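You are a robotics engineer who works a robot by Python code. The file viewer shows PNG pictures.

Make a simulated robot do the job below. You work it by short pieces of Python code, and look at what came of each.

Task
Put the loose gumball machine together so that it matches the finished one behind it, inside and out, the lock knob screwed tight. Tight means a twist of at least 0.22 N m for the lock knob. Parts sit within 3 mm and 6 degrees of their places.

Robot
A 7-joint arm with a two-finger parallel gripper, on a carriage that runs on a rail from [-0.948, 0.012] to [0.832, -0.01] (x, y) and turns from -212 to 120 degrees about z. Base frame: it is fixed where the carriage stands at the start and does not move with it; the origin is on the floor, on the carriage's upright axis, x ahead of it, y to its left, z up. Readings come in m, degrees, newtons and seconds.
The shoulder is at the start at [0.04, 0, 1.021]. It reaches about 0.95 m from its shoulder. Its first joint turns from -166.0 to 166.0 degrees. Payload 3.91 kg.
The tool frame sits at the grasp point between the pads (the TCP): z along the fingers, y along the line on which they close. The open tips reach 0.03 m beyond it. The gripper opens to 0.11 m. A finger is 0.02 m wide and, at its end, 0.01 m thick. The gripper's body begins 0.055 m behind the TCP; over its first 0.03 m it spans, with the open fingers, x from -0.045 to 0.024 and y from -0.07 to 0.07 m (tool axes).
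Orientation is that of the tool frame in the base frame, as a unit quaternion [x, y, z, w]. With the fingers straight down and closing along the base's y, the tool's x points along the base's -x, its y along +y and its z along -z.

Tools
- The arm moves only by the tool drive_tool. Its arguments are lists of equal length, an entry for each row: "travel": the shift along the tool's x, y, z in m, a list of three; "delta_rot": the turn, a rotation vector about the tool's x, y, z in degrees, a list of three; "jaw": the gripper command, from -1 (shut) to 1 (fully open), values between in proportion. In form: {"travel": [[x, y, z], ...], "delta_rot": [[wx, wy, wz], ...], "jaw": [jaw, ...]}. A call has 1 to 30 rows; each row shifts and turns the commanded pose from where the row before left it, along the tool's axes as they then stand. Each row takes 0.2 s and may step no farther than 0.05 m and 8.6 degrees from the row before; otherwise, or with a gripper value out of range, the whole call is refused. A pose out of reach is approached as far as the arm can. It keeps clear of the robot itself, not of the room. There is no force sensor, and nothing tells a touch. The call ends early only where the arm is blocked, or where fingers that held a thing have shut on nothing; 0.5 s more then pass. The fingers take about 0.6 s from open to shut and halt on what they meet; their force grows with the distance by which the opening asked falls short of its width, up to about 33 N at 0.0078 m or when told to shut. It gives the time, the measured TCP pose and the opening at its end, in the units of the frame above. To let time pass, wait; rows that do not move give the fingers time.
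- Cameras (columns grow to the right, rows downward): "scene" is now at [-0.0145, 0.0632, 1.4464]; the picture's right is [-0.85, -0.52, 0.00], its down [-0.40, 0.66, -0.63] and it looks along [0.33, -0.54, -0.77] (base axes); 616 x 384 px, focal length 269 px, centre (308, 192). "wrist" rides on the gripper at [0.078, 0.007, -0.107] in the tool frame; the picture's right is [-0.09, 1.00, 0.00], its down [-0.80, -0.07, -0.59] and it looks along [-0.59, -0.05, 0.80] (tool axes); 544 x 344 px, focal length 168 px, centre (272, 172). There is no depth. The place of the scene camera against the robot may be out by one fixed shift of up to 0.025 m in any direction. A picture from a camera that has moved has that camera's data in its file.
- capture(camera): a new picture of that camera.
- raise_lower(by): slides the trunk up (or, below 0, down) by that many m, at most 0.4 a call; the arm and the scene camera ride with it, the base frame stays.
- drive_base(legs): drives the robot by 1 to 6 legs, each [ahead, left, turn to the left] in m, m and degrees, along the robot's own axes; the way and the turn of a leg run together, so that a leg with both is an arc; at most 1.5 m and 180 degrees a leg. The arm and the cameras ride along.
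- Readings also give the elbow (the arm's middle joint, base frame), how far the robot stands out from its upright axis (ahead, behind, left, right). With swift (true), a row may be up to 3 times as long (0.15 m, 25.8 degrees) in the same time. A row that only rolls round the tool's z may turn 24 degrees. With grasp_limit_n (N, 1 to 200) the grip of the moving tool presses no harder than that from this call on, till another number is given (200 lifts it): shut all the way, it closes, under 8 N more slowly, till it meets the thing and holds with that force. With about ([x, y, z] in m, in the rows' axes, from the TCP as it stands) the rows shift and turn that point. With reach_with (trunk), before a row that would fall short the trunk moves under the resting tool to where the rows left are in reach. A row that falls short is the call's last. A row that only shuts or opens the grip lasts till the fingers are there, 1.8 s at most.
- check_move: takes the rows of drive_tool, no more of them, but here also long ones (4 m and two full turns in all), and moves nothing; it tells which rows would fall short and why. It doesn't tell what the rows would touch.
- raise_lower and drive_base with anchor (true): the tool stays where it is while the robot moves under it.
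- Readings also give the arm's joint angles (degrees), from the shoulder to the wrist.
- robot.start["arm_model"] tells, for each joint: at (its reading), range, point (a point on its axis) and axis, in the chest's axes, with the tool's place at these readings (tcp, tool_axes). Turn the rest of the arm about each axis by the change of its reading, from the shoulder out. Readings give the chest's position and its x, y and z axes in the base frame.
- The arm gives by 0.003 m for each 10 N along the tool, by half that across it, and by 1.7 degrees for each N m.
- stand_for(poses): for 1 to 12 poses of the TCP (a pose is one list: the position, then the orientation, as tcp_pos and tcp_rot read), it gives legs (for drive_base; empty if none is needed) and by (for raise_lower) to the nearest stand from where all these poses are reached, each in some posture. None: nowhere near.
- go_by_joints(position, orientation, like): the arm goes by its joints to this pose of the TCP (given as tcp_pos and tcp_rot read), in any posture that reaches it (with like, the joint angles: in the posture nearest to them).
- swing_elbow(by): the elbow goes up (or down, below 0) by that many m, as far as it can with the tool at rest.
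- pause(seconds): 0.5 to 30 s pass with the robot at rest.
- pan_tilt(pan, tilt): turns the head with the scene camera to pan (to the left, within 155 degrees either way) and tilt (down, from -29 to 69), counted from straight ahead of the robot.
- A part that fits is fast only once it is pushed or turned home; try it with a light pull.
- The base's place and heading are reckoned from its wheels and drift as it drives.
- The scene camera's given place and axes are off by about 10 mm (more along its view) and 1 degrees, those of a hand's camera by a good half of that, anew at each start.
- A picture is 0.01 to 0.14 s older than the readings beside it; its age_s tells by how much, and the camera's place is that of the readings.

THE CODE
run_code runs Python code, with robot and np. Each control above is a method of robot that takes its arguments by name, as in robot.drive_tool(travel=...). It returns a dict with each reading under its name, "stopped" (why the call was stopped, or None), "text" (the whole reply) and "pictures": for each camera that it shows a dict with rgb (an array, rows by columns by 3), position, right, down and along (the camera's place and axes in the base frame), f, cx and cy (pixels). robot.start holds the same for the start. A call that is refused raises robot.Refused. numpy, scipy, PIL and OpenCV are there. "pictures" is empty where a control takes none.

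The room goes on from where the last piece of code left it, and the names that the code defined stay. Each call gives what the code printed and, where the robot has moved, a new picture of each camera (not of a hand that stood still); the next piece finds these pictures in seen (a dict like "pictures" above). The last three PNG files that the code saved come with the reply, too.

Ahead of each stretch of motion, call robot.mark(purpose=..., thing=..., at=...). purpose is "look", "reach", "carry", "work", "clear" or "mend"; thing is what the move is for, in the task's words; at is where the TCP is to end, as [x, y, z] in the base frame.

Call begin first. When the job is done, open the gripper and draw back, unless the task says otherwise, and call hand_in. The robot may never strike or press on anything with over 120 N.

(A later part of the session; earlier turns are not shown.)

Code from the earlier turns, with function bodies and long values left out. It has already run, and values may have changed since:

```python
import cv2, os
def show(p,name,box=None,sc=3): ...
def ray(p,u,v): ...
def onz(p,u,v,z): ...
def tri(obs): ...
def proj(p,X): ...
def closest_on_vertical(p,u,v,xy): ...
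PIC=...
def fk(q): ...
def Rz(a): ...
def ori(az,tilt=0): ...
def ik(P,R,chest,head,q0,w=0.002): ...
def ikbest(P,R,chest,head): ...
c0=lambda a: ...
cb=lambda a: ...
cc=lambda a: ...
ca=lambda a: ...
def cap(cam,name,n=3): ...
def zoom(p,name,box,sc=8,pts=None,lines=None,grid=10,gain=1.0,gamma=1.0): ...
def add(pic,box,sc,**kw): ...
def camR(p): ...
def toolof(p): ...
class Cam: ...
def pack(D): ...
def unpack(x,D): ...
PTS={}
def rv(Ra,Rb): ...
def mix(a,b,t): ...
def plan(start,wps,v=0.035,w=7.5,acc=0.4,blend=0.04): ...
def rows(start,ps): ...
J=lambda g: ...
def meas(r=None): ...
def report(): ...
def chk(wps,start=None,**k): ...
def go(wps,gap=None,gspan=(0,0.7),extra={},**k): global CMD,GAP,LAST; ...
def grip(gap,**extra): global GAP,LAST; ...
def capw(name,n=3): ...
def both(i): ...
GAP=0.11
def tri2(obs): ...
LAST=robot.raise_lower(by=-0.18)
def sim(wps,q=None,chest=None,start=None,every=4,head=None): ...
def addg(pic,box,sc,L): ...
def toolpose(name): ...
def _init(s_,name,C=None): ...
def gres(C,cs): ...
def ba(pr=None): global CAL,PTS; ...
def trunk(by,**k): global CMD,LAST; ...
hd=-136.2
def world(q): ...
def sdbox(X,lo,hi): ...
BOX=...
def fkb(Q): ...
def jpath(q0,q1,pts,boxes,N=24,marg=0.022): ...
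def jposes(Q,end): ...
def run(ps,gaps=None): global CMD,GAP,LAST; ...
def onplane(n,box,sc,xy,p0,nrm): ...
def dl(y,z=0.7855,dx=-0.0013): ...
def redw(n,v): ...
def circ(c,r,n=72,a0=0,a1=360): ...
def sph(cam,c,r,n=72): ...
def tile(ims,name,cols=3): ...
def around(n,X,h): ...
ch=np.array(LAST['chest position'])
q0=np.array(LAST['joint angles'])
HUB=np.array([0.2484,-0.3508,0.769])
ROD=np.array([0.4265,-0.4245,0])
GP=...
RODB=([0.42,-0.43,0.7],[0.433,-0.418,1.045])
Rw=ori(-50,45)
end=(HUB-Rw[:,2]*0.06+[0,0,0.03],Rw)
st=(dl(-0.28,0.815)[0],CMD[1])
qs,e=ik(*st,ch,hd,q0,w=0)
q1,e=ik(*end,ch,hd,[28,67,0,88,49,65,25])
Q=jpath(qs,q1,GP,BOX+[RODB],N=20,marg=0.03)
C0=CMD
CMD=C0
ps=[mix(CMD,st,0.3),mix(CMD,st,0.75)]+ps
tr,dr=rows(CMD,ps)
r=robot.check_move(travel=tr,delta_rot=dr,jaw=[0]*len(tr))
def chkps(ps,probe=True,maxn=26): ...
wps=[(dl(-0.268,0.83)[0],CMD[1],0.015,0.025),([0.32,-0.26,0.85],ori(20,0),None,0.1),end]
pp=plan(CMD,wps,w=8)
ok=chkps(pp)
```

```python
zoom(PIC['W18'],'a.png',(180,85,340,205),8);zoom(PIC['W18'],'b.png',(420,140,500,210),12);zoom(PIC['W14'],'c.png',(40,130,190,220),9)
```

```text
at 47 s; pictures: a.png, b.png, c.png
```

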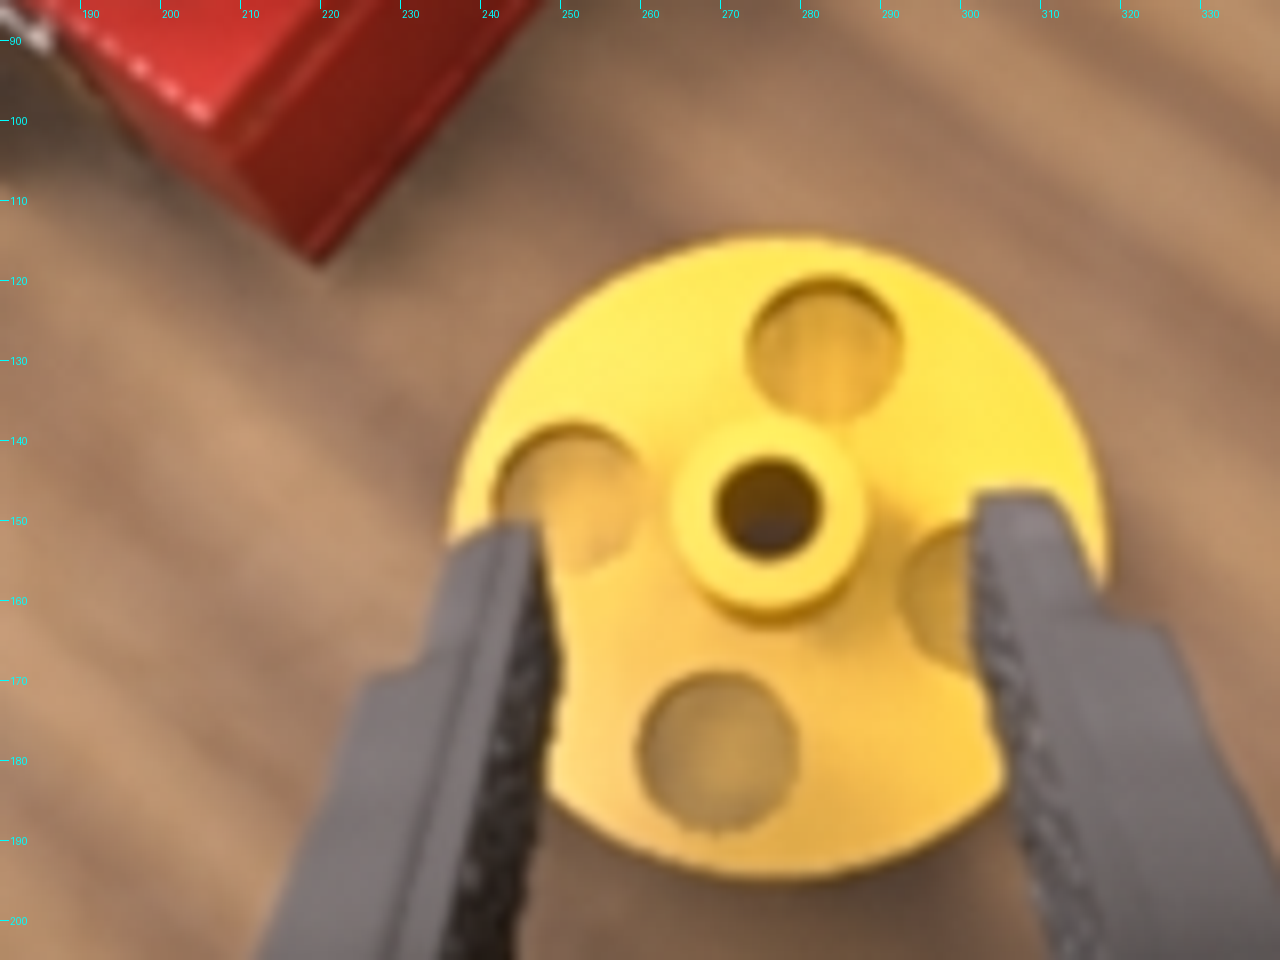

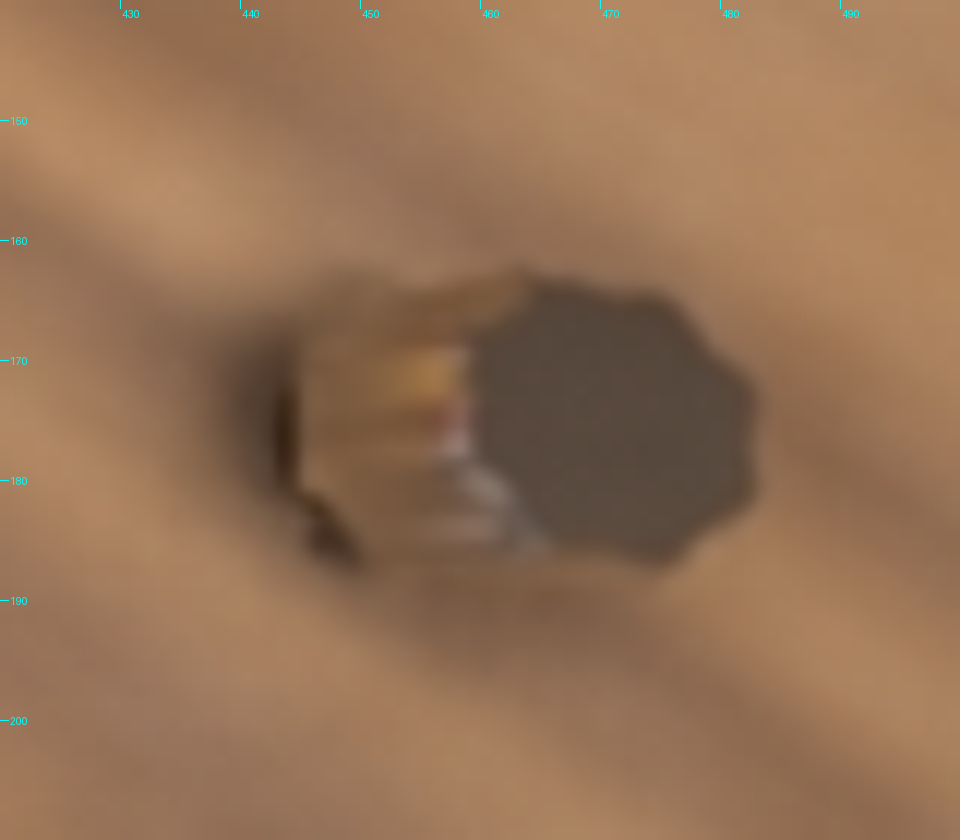

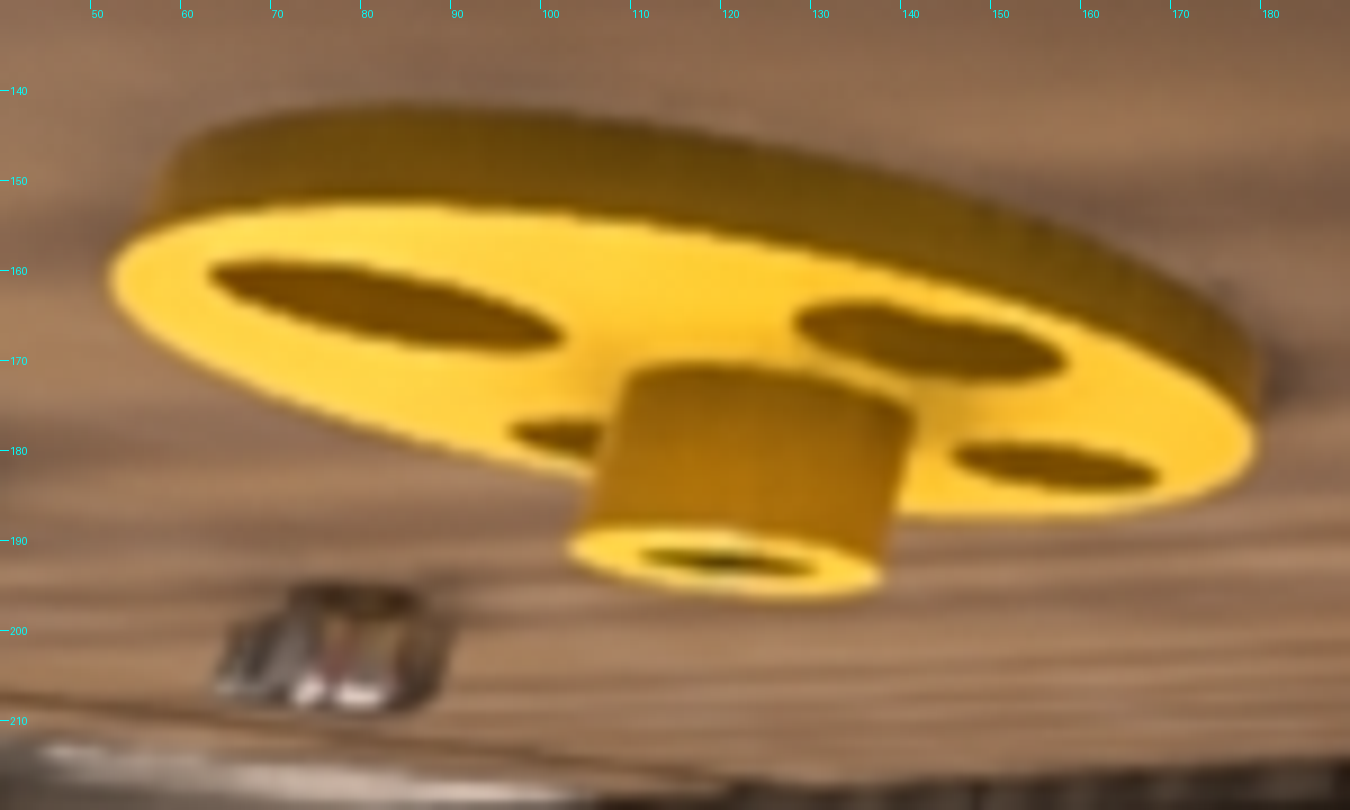

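```python
add('W18',(180,85),8,wheelhub=(769,509),pk1=(717,753),pk3=(824,350),pk2=(569,497),c1b=(318,272),c1t=(212,128))
add('W18',(420,140),12,knobtop=(608,422))
add('W14',(40,130),9,wheelhub=(728,562),pk1=(389,304),pk2=(932,342),pk3=(1055,467),knobtop=(326,700))
add('W14',(185,95),7,c1b=(171,440),c2b=(1136,369),c2t=(1204,667),c1t=(139,733))
add('S18',(300,195),7,c2b=(319,783),c2t=(328,737),c1t=(594,529),c3t=(98,462),c3b=(97,510),wheelhub=(729,418),knobtop=(803,95))
addg('S18',(300,195),7,[('b',1,(977,199)),('a',1,(982,235)),('a',-1,(995,334)),('b',-1,(1001,374))])
ba(['W','S','g','nW10','nW14','nW18','c1b','c2b','c3b','c1t','c2t','c3t','wheelhub','pk1','pk2','pk3','knobtop','bluetop','rodtop','sqtop','lidhole'])
c=Cam('W18');h=PTS['wheelhub']
for a,b,z in[((715,509),(823,509),h[2]),((670,512),(870,512),h[2]),((783,233),(775,882),0.755)]:
    A=onplane('W18',(180,85),8,a,[0,0,z],[0,0,1]);B=onplane('W18',(180,85),8,b,[0,0,z],[0,0,1]);print((A+B)/2,np.linalg.norm(A-B))
print(c.P,CMD[0])
```

```text
W [-0.0039 -0.0041 -0.0005  0.0045  0.0034 -0.0067 -0.0006 -0.0001 -0.2623 -0.3537] [0.0002 0.0005 0.0008 0.002  0.0016 0.0014 0.0021 0.0011 0.2631 0.3419]
S [ 0.0216  0.0018  0.0115  0.0054  0.0058  0.0043  0.0028 -0.0004 -0.2835 -0.281 ] [0.0019 0.0066 0.0075 0.0023 0.002  0.0017 0.0033 0.0034 0.4789 0.4651]
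g [-0.0004 -0.0005  0.0057 -0.0028  0.0032  0.0058  0.0012] [0.0002 0.0008 0.0007 0.0009 0.0003 0.0005 0.0002]
nW10 [ 0.      0.      0.     -0.0001 -0.0005 -0.0003] [0.0003 0.0003 0.0003 0.001  0.0012 0.001 ]
nW14 [-0.0001  0.0002 -0.0001  0.0008 -0.0001  0.0002] [0.0003 0.0003 0.0003 0.0011 0.0012 0.001 ]
nW18 [0.0002 0.     0.0002 0.0004 0.0005 0.0004] [0.0004 0.0004 0.0004 0.0012 0.0012 0.0011]
bluetop [ 0.6198 -0.4706  0.7779] [0.0006 0.0004 0.0008]
c1b [ 0.3511 -0.3463  0.7422] [0.0004 0.0007 0.0007]
c1t [ 0.3504 -0.3467  0.7893] [0.0004 0.0006 0.0007]
c2b [ 0.5042 -0.3486  0.7419] [0.0004 0.0005 0.0007]
c2t [ 0.5043 -0.3486  0.7892] [0.0004 0.0004 0.0007]
c3t [ 0.5012 -0.5033  0.7878] [0.0008 0.0005 0.0009]
knobtop [ 0.0458 -0.4622  0.7647] [0.0011 0.001  0.001 ]
lidhole [ 0.8154 -0.3979  0.7661] [0.0007 0.0008 0.0019]
rodtop [ 0.4277 -0.4242  1.0386] [0.0007 0.0007 0.0012]
sqtop [ 0.4274 -0.4229  0.9047] [0.0007 0.0006 0.0011]
wheelhub [ 0.2483 -0.3514  0.7747] [0.0005 0.0006 0.0007]
c3b [ 0.5011 -0.503   0.7405] [0.001  0.0005 0.0011]
pk1 [ 0.2348 -0.3177  0.7526] [0.0006 0.0006 0.0007]
pk2 [ 0.2816 -0.338   0.7527] [0.0005 0.0006 0.0007]
pk3 [ 0.2618 -0.3844  0.753 ] [0.0006 0.0007 0.0007]
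rms 0.27469730378945567 [(('S0', 'tab3'), array([ 1.8, -0.6])), (('W0', 'rodbase'), array([1.1, 0.1])), (('W3', 'c3t'), array([-1. , -1.3]))]
[ 0.2484 -0.3514  0.7747] 0.016516377278244104
[ 0.248  -0.3511  0.7747] 0.030572810838750034
[ 0.2473 -0.3518  0.755 ] 0.11162974433819042
[ 0.2213 -0.3181  0.8409] [ 0.2211 -0.3183  0.8414]
at 47 s; pictures: none, as the robot has not moved
```

```python
HUB=np.array([0.2483,-0.3514,0.7672]);P=HUB-Rw[:,2]*0.023
robot.mark(purpose='reach',thing='dispensing wheel',at=P.tolist())
go([(P,Rw)],v=0.02);capw('W19');grip(0);both(20)
zoom(PIC['W19'],'a.png',(195,85,355,220),7);zoom(PIC['W20'],'b.png',(195,85,355,220),7)
```

```text
5 rows t 48.5 stop None tcp [ 0.2374 -0.3382  0.7831] err mm [-0.4  0.7 -0.4] rot err(base) [-0.12  0.07  0.26] gap 0.047 q [44.3, 73.8, 30.8, 81.2, 13.6, 50.2, 53.6] chest [0.7215, -0.0093, 1.1168]
W19 cam-derived err mm [ 0.8 -0.8 -1.1] [-0.14  0.11  0.19]
t 49.5 stop None tcp [ 0.2374 -0.3382  0.7831] err mm [-0.4  0.7 -0.4] rot err(base) [-0.12  0.07  0.26] gap 0.0277 q [44.3, 73.8, 30.8, 81.2, 13.6, 50.1, 53.6] chest [0.7215, -0.0093, 1.1168]
W20 cam-derived err mm [ 0.8 -0.8 -1.1] [-0.13  0.11  0.18]
at 50 s; pictures: scene, wrist, a.png, b.png
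```

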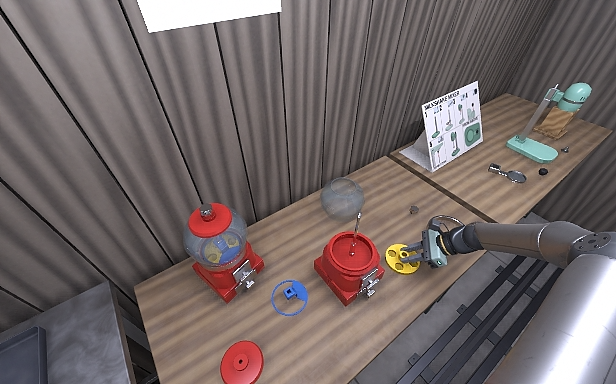

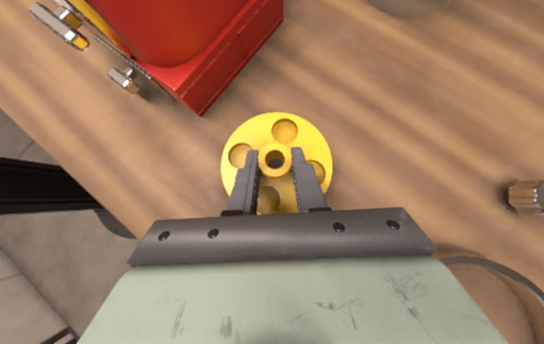

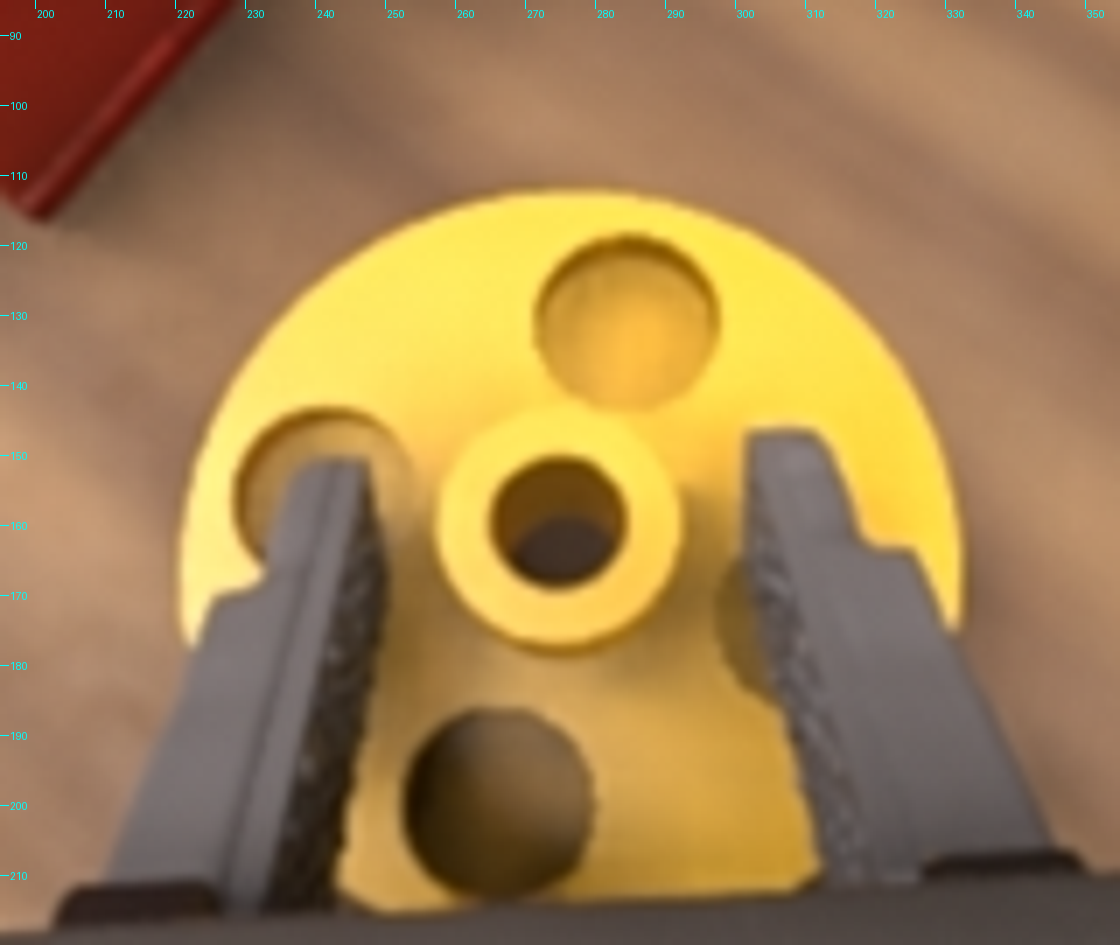

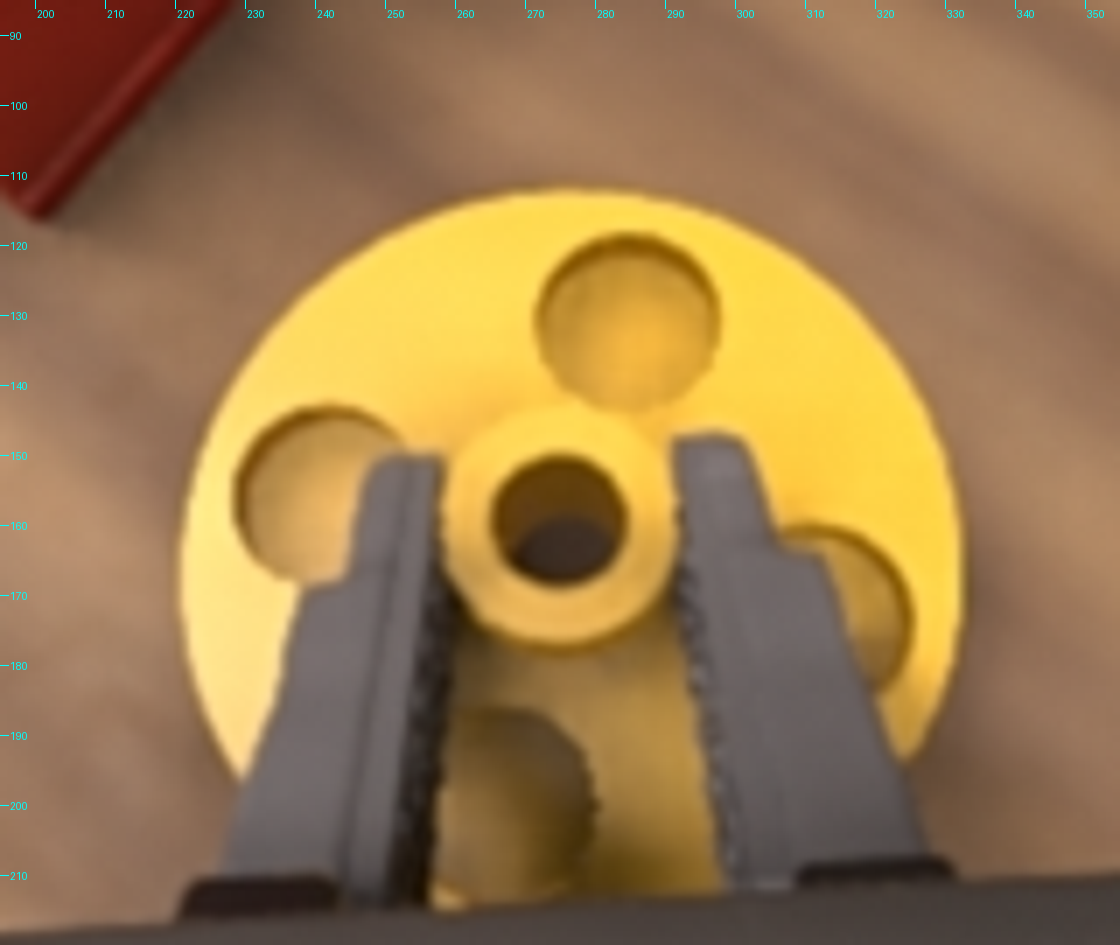

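```python
add('W19',(195,85),7,wheelhub=(559,522),pk1=(498,805),pk3=(627,323),c1b=(39,228))
Rp=ori(-72.8,45)
def wp_(xy,z,R=None,d=0.023):
    R=Rp if R is None else R;return (np.r_[xy[:2],z]-R[:,2]*d,R)
wps=[(*wp_([0.2483,-0.3514],0.84,Rw),0.025,0.05),(*wp_([0.285,-0.358],1.05,ori(-66,45)),None,0.08),wp_([0.355,-0.382],1.082)]
if chkps(plan(CMD,wps)):
    robot.mark(purpose='carry',thing='dispensing wheel',at=wp_(ROD,0.885)[0].tolist())
    go(wps);both(21)
    show(PIC['W21'],'a.png',None,2.5);zoom(PIC['W21'],'b.png',(170,70,340,220),7);zoom(PIC['S21'],'c.png',(300,135,460,315),6)
```

```text
14 every row is in reach
t: 50.8
tcp_pos: [0.2449, -0.3392, 0.8677]
tcp_rot: [0.834, -0.399, 0.343, 0.167]
finger_gap: 0.0
joint angles: [46.3, 62.6, 32.5, 89.2, 16.8, 51.2, 56.8]
elbow: [0.341, -0.0399, 1.2658]
joints allow a turn about the tool's z of: [140.0, -280.0]
trunk travel left (down, up): [-0.562, 0.028]
robot x, y, heading: [0.721, -0.0087, -136.2]
stands out: [1.425, 0.311, 0.308, 1.399]
chest position: [0.7216, -0.0093, 1.1167]
chest axes: [[-0.7229, -0.6909, 0.0001], [0.6909, -0.7229, -0.0001], [0.0001, 0.0, 1.0]]
head pan, tilt: [9.9, 45.0]
stopped in row 5: the held thing left the tool; the commanded pose is now the measured one
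14 rows t 50.8 stop stopped in row 5: the held thing left the tool; the commanded pose is now the measured one tcp [ 0.2449 -0.3392  0.8677] err mm [-105.3   27.3 -230.6] rot err(base) [ 0.01  0.32 21.55] gap 0.0 q [46.3, 62.6, 32.5, 89.2, 16.8, 51.2, 56.8] chest [0.7216, -0.0093, 1.1167]
W21 cam-derived err mm [-106.9   27.5 -229.8] [ 0.13  0.37 21.41]
at 51 s; pictures: scene, wrist, a.png, b.png, c.png
```

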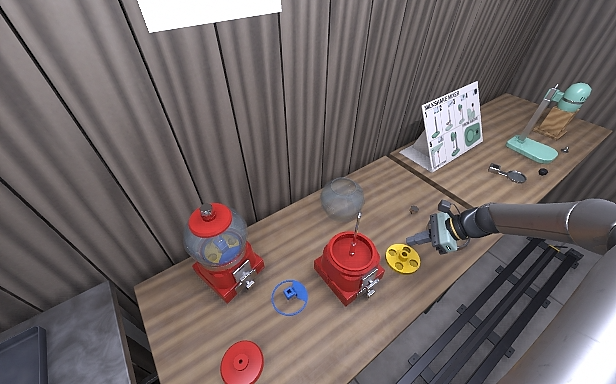

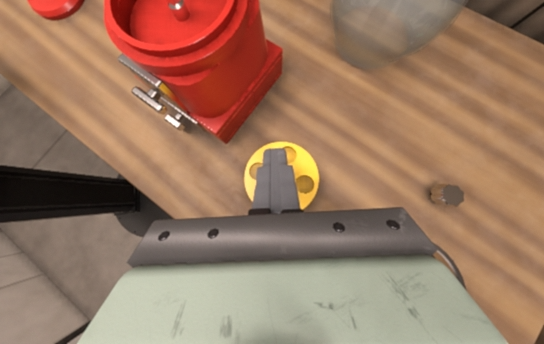

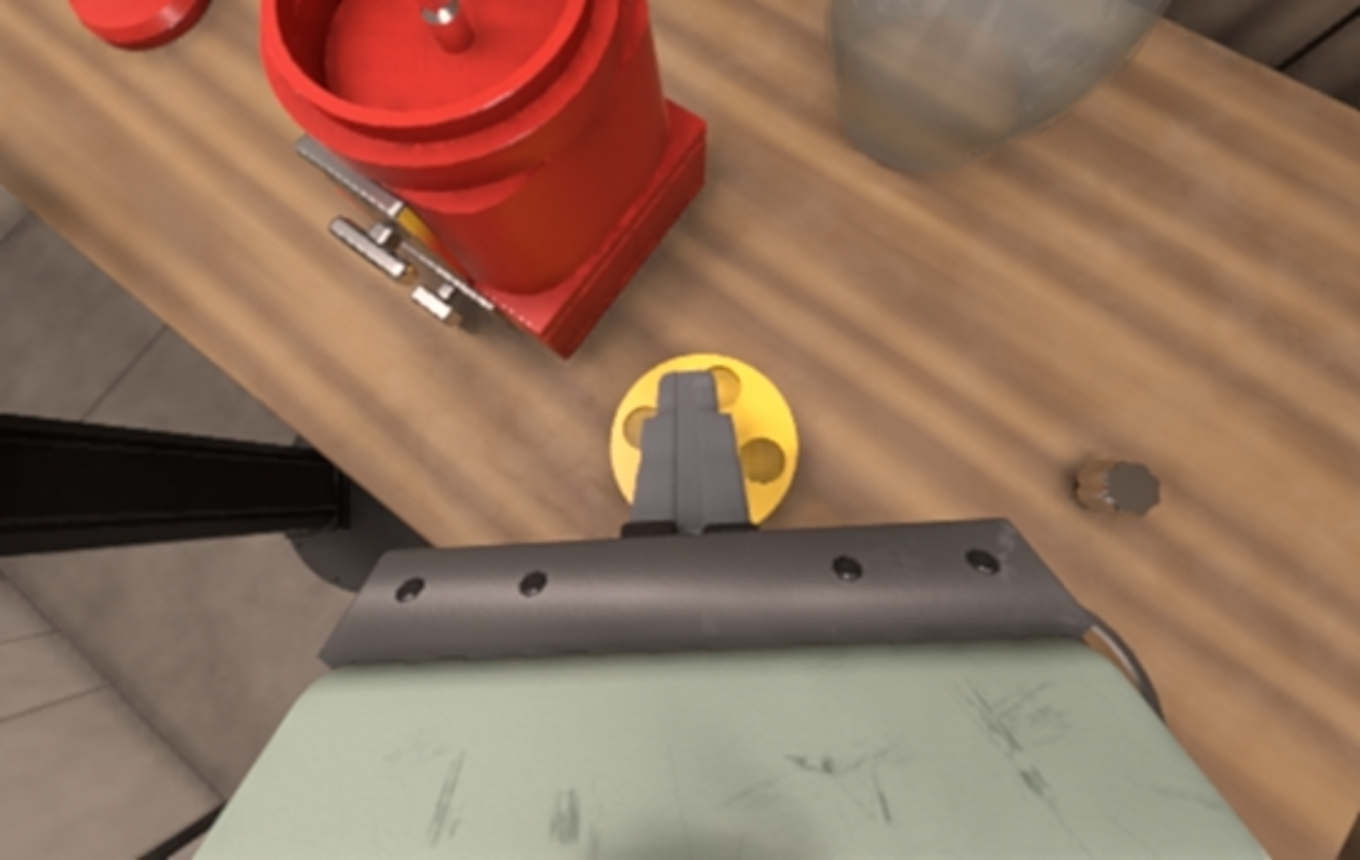

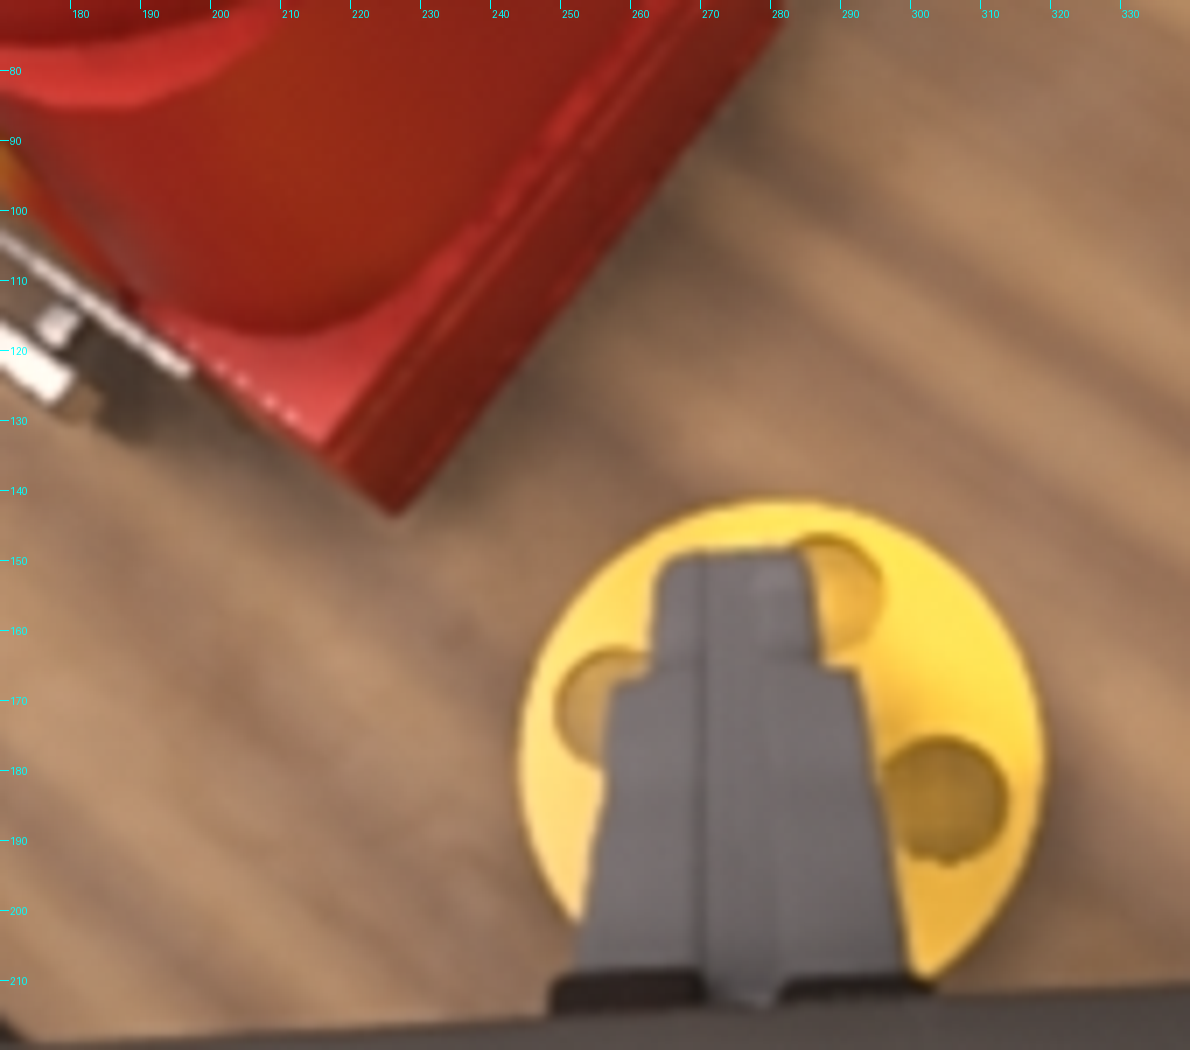

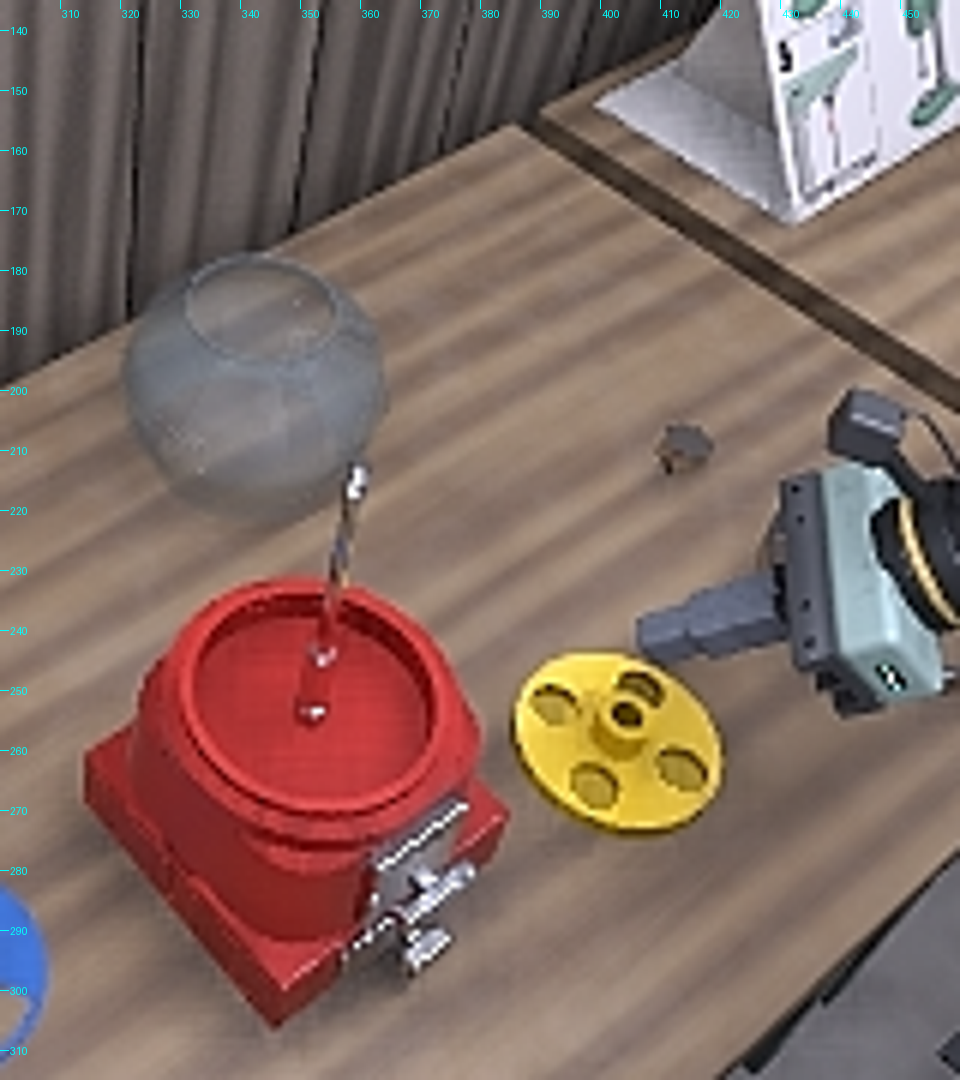

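```python
del PIC['W21']['cmd'];PIC['W21'].pop('tool',None)
CMD=toolpose('W21');c=Cam('W21')
cen=np.mean([onplane('W21',(170,70),7,a,[0,0,0.7527],[0,0,1]) for a in[(616,708),(943,799)]],0);print(cen)
Rw=ori(-50,52)
robot.mark(purpose='mend',thing='dispensing wheel',at=wp_(cen,0.7716,Rw,0.014)[0].tolist())
go([wp_(cen,0.800,Rw,0.022)],gap=0.05,v=0.02);capw('W22')
zoom(PIC['W22'],'a.png',(195,85,355,220),7)
```

```text
[ 0.2477 -0.3519  0.7527]
5 rows t 52.0 stop None tcp [ 0.2379 -0.3387  0.8153] err mm [ 1.3 -0.1  1.8] rot err(base) [-0.    0.28 -0.22] gap 0.0502 q [46.9, 73.3, 32.8, 80.9, 17.3, 55.8, 51.6] chest [0.7215, -0.0093, 1.1168]
W22 cam-derived err mm [-0.1 -0.6 -0.3] [ 0.02  0.22 -0.12]
at 52 s; pictures: scene, wrist, a.png
```

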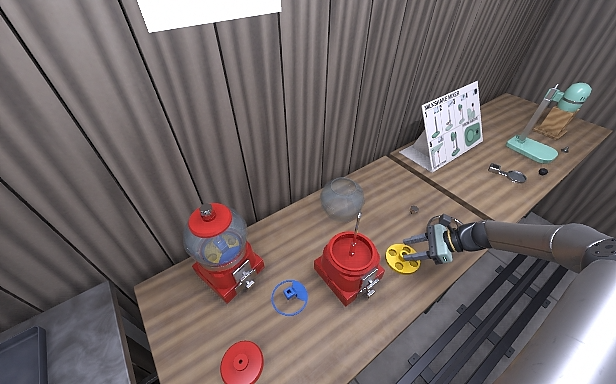

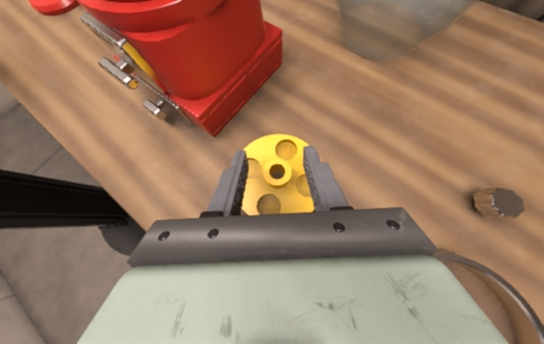

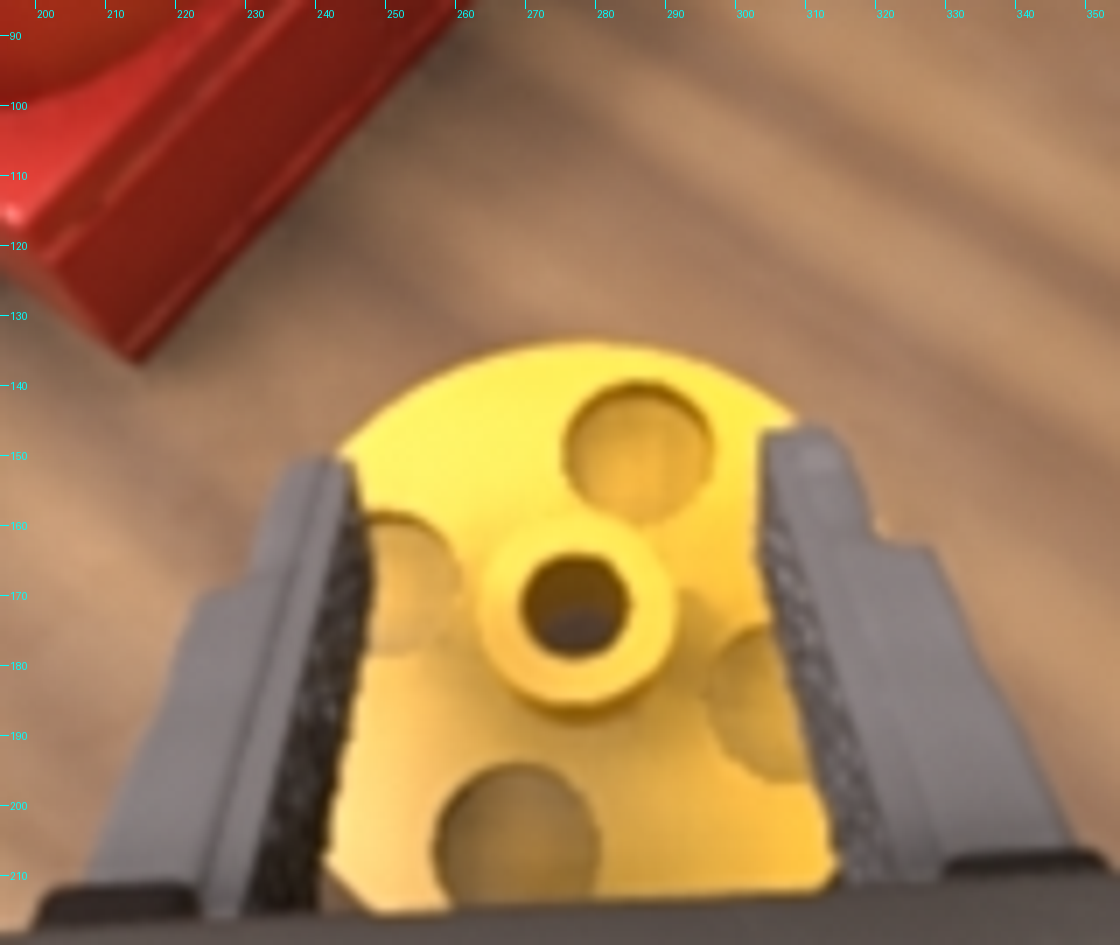

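```python
c=Cam('W22');bx=(195,85)
cen=onplane('W22',bx,7,(575,606),[0,0,0.7747],[0,0,1]);A=onplane('W22',bx,7,(638,453),[0,0,0.7527],[0,0,1]);B=onplane('W22',bx,7,(517,845),[0,0,0.7527],[0,0,1])
print(cen,(A+B)/2,np.degrees(np.arctan2(*(B-A)[[1,0]])),onplane('W22',bx,7,(138,370),[0,0,0.7422],[0,0,1]),PTS['c1b'],c.P-CMD[0])
CMD=(c.P.copy(),CMD[1])
go([wp_(cen,0.7716,Rw,0.014)],v=0.015);capw('W23');grip(0);capw('W24')
robot.mark(purpose='carry',thing='dispensing wheel',at=wp_(ROD,0.89)[0].tolist())
go([wp_(cen,0.7816,Rw,0.014)],v=0.004);both(25)
tile([zoom(PIC[n],None,(205,100,345,220),5) for n in('W23','W24','W25')]+[zoom(PIC['S25'],None,(375,215,455,285),8.5)],'a.png',2)
```

```text
[ 0.2462 -0.3511  0.7747] [ 0.2461 -0.3513  0.7527] 109.77963309845363 [ 0.3488 -0.3461  0.7422] [ 0.3511 -0.3463  0.7422] [ 0.0004 -0.0002  0.0005]
4 rows t 53.3 stop None tcp [ 0.2395 -0.3436  0.7811] err mm [ 0.4 -0.9  0.9] rot err(base) [-0.    0.28 -0.22] gap 0.0502 q [45.7, 77.3, 31.9, 78.3, 17.1, 54.7, 50.1] chest [0.7215, -0.0092, 1.1168]
W23 cam-derived err mm [ 0.8  1.4 -0.8] [ 0.15  0.19 -0.12]
t 54.0 stop None tcp [ 0.2396 -0.344   0.7806] err mm [ 0.5 -1.3  0.4] rot err(base) [-0.11  0.05 -0.22] gap 0.0272 q [45.7, 77.5, 31.9, 78.0, 17.2, 55.0, 50.1] chest [0.7215, -0.0093, 1.1168]
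W24 cam-derived err mm [ 1.5 -1.5  0. ] [-0.03  0.04 -0.13]
3 rows t 54.9 stop None tcp [ 0.2383 -0.3419  0.7909] err mm [-0.8  0.8  0.7] rot err(base) [-0.07  0.15 -0.24] gap 0.0272 q [45.9, 76.2, 32.1, 78.8, 17.5, 55.2, 50.5] chest [0.7215, -0.0092, 1.1168]
W25 cam-derived err mm [-0.8  0.2 -0.7] [-0.12  0.08 -0.23]
at 55 s; pictures: scene, wrist, a.png
```

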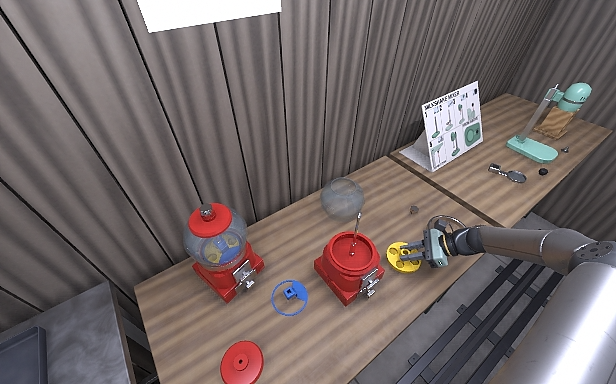

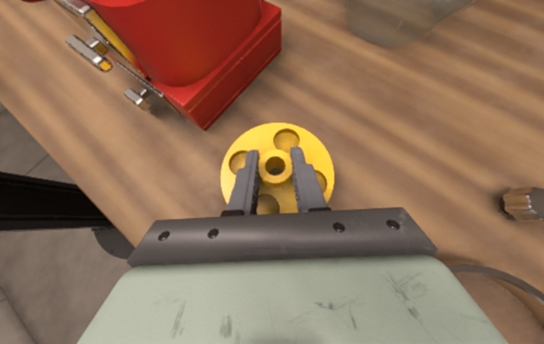

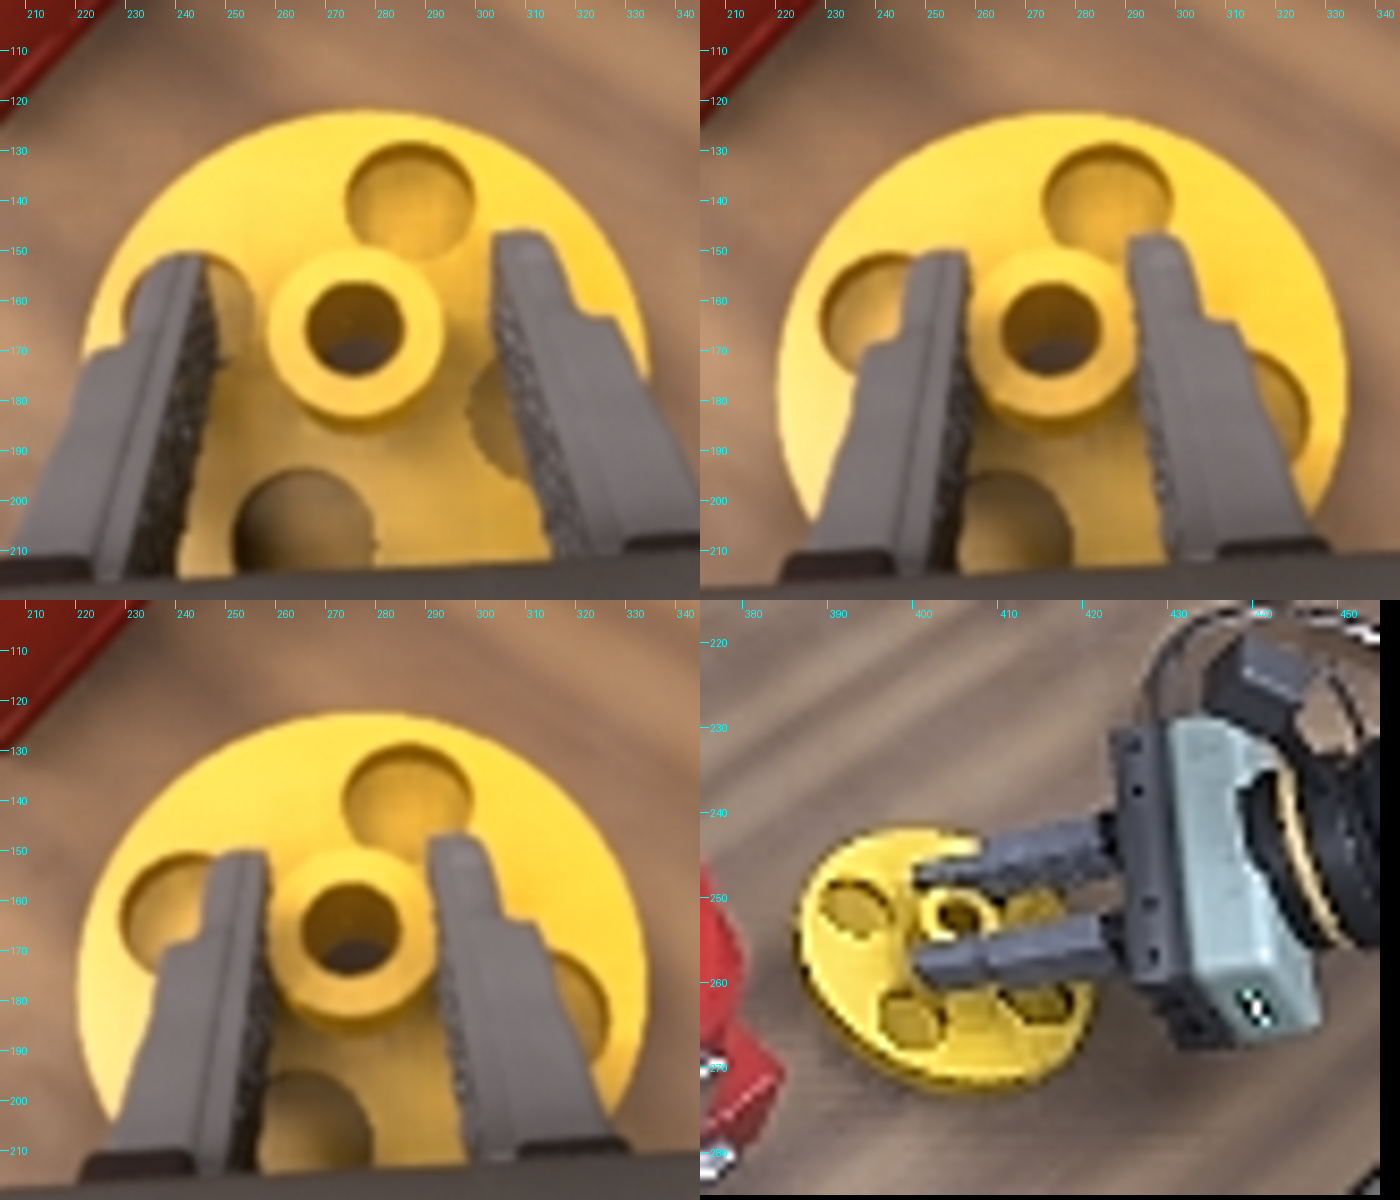

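```python
def shift(a,b,box):
    A=PIC[a]['rgb'].mean(2)[box[1]:box[3],box[0]:box[2]].astype(np.float32);B=PIC[b]['rgb'].mean(2)[box[1]:box[3],box[0]:box[2]].astype(np.float32)
    cc,M=cv2.findTransformECC(A,B,np.eye(2,3,dtype=np.float32),cv2.MOTION_TRANSLATION,(3,100,1e-6),None,1);return M[:,2].round(2),round(cc,3)
print(shift('W24','W25',(240,115,320,146)),shift('W24','W25',(262,152,289,180)))
ims=[]
for n in['W18','W19','W21','W22','W23','W25']:
    c=Cam(n);ims.append(zoom(PIC[n],None,around(n,PTS['c1b']+[0,0,0.02],25),9,pts=[c.proj(PTS[k]) for k in('c1b','c1t')]))
tile(ims,'a.png')
```

```text
(array([-0.  ,  0.01], dtype=float32), 0.996) (array([-0.02,  0.01], dtype=float32), 0.999)
at 55 s; pictures: a.png
```

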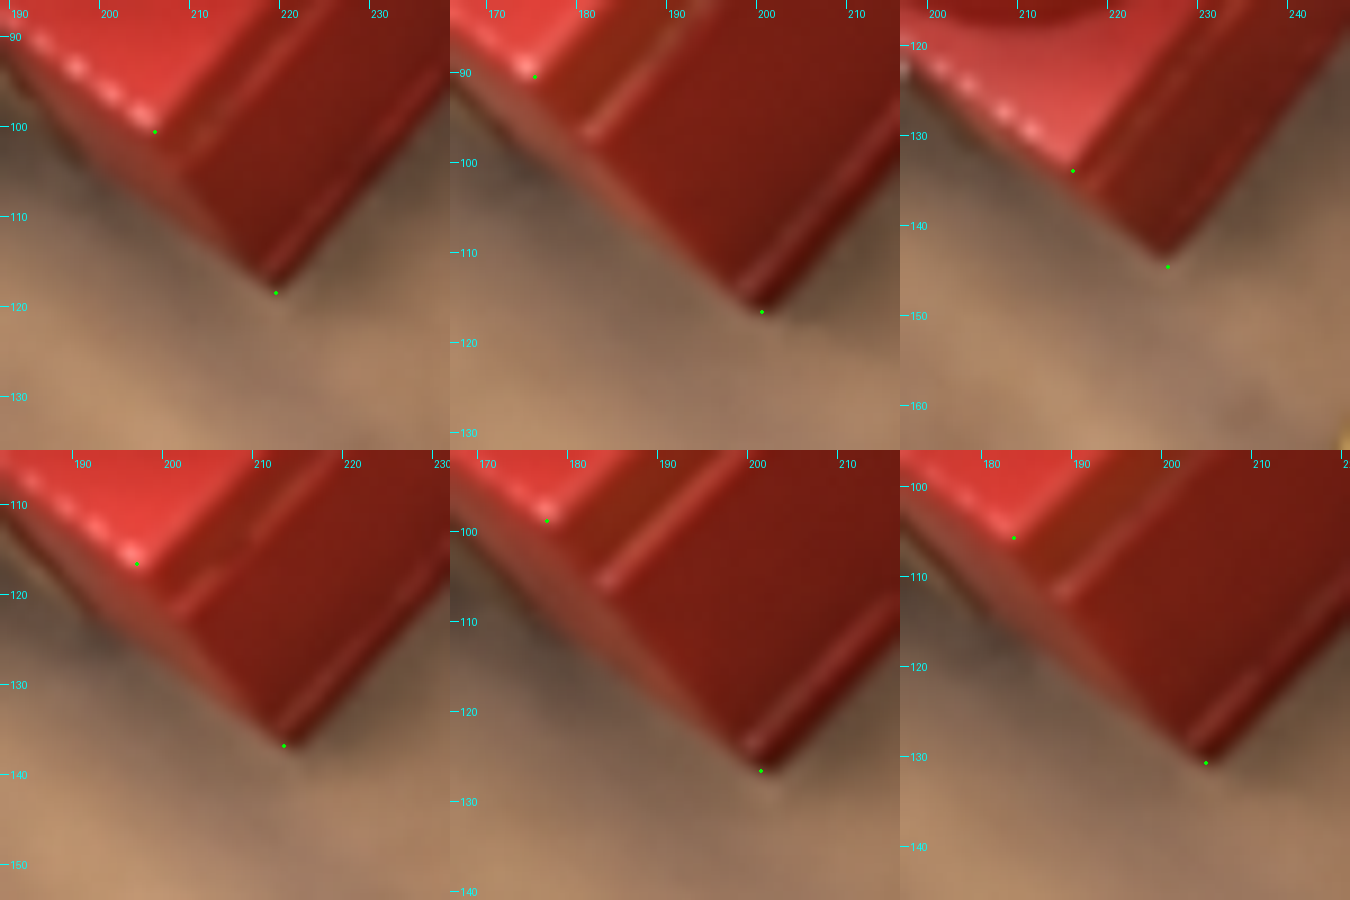

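```python
Rp=ori(-71,52)
def wp_(xy,z,R=None,d=0.014):
    R=Rp if R is None else R;return (np.r_[xy[:2],z]-R[:,2]*d,R)
wps=[(*wp_(cen,0.83,Rw),0.015,0.04),(*wp_([0.28,-0.358],1.05,ori(-65,52)),0.028,0.08),(*wp_([0.355,-0.382],1.086),0.028)]
if chkps(plan(CMD,wps,acc=0.15)):
    go(wps,acc=0.15);both(26)
    print(shift('W24','W26',(262,152,289,180)))
    show(PIC['W26'],'a.png',None,2.5);zoom(PIC['W26'],'b.png',(160,70,340,220),7);zoom(PIC['S26'],'c.png',(300,135,460,315),6)
```

```text
19 every row is in reach
19 rows t 59.2 stop None tcp [ 0.3507 -0.3722  1.095 ] err mm [-0.7 -0.6  0.4] rot err(base) [0.1  0.12 0.15] gap 0.0272 q [62.1, 29.3, 53.0, 117.7, 44.1, 42.4, 66.5] chest [0.7216, -0.0093, 1.1166]
W26 cam-derived err mm [-0.9  0.8 -1.6] [0.13 0.09 0.25]
(array([-0.08,  0.07], dtype=float32), 0.981)
at 59 s; pictures: scene, wrist, a.png, b.png, c.png
```

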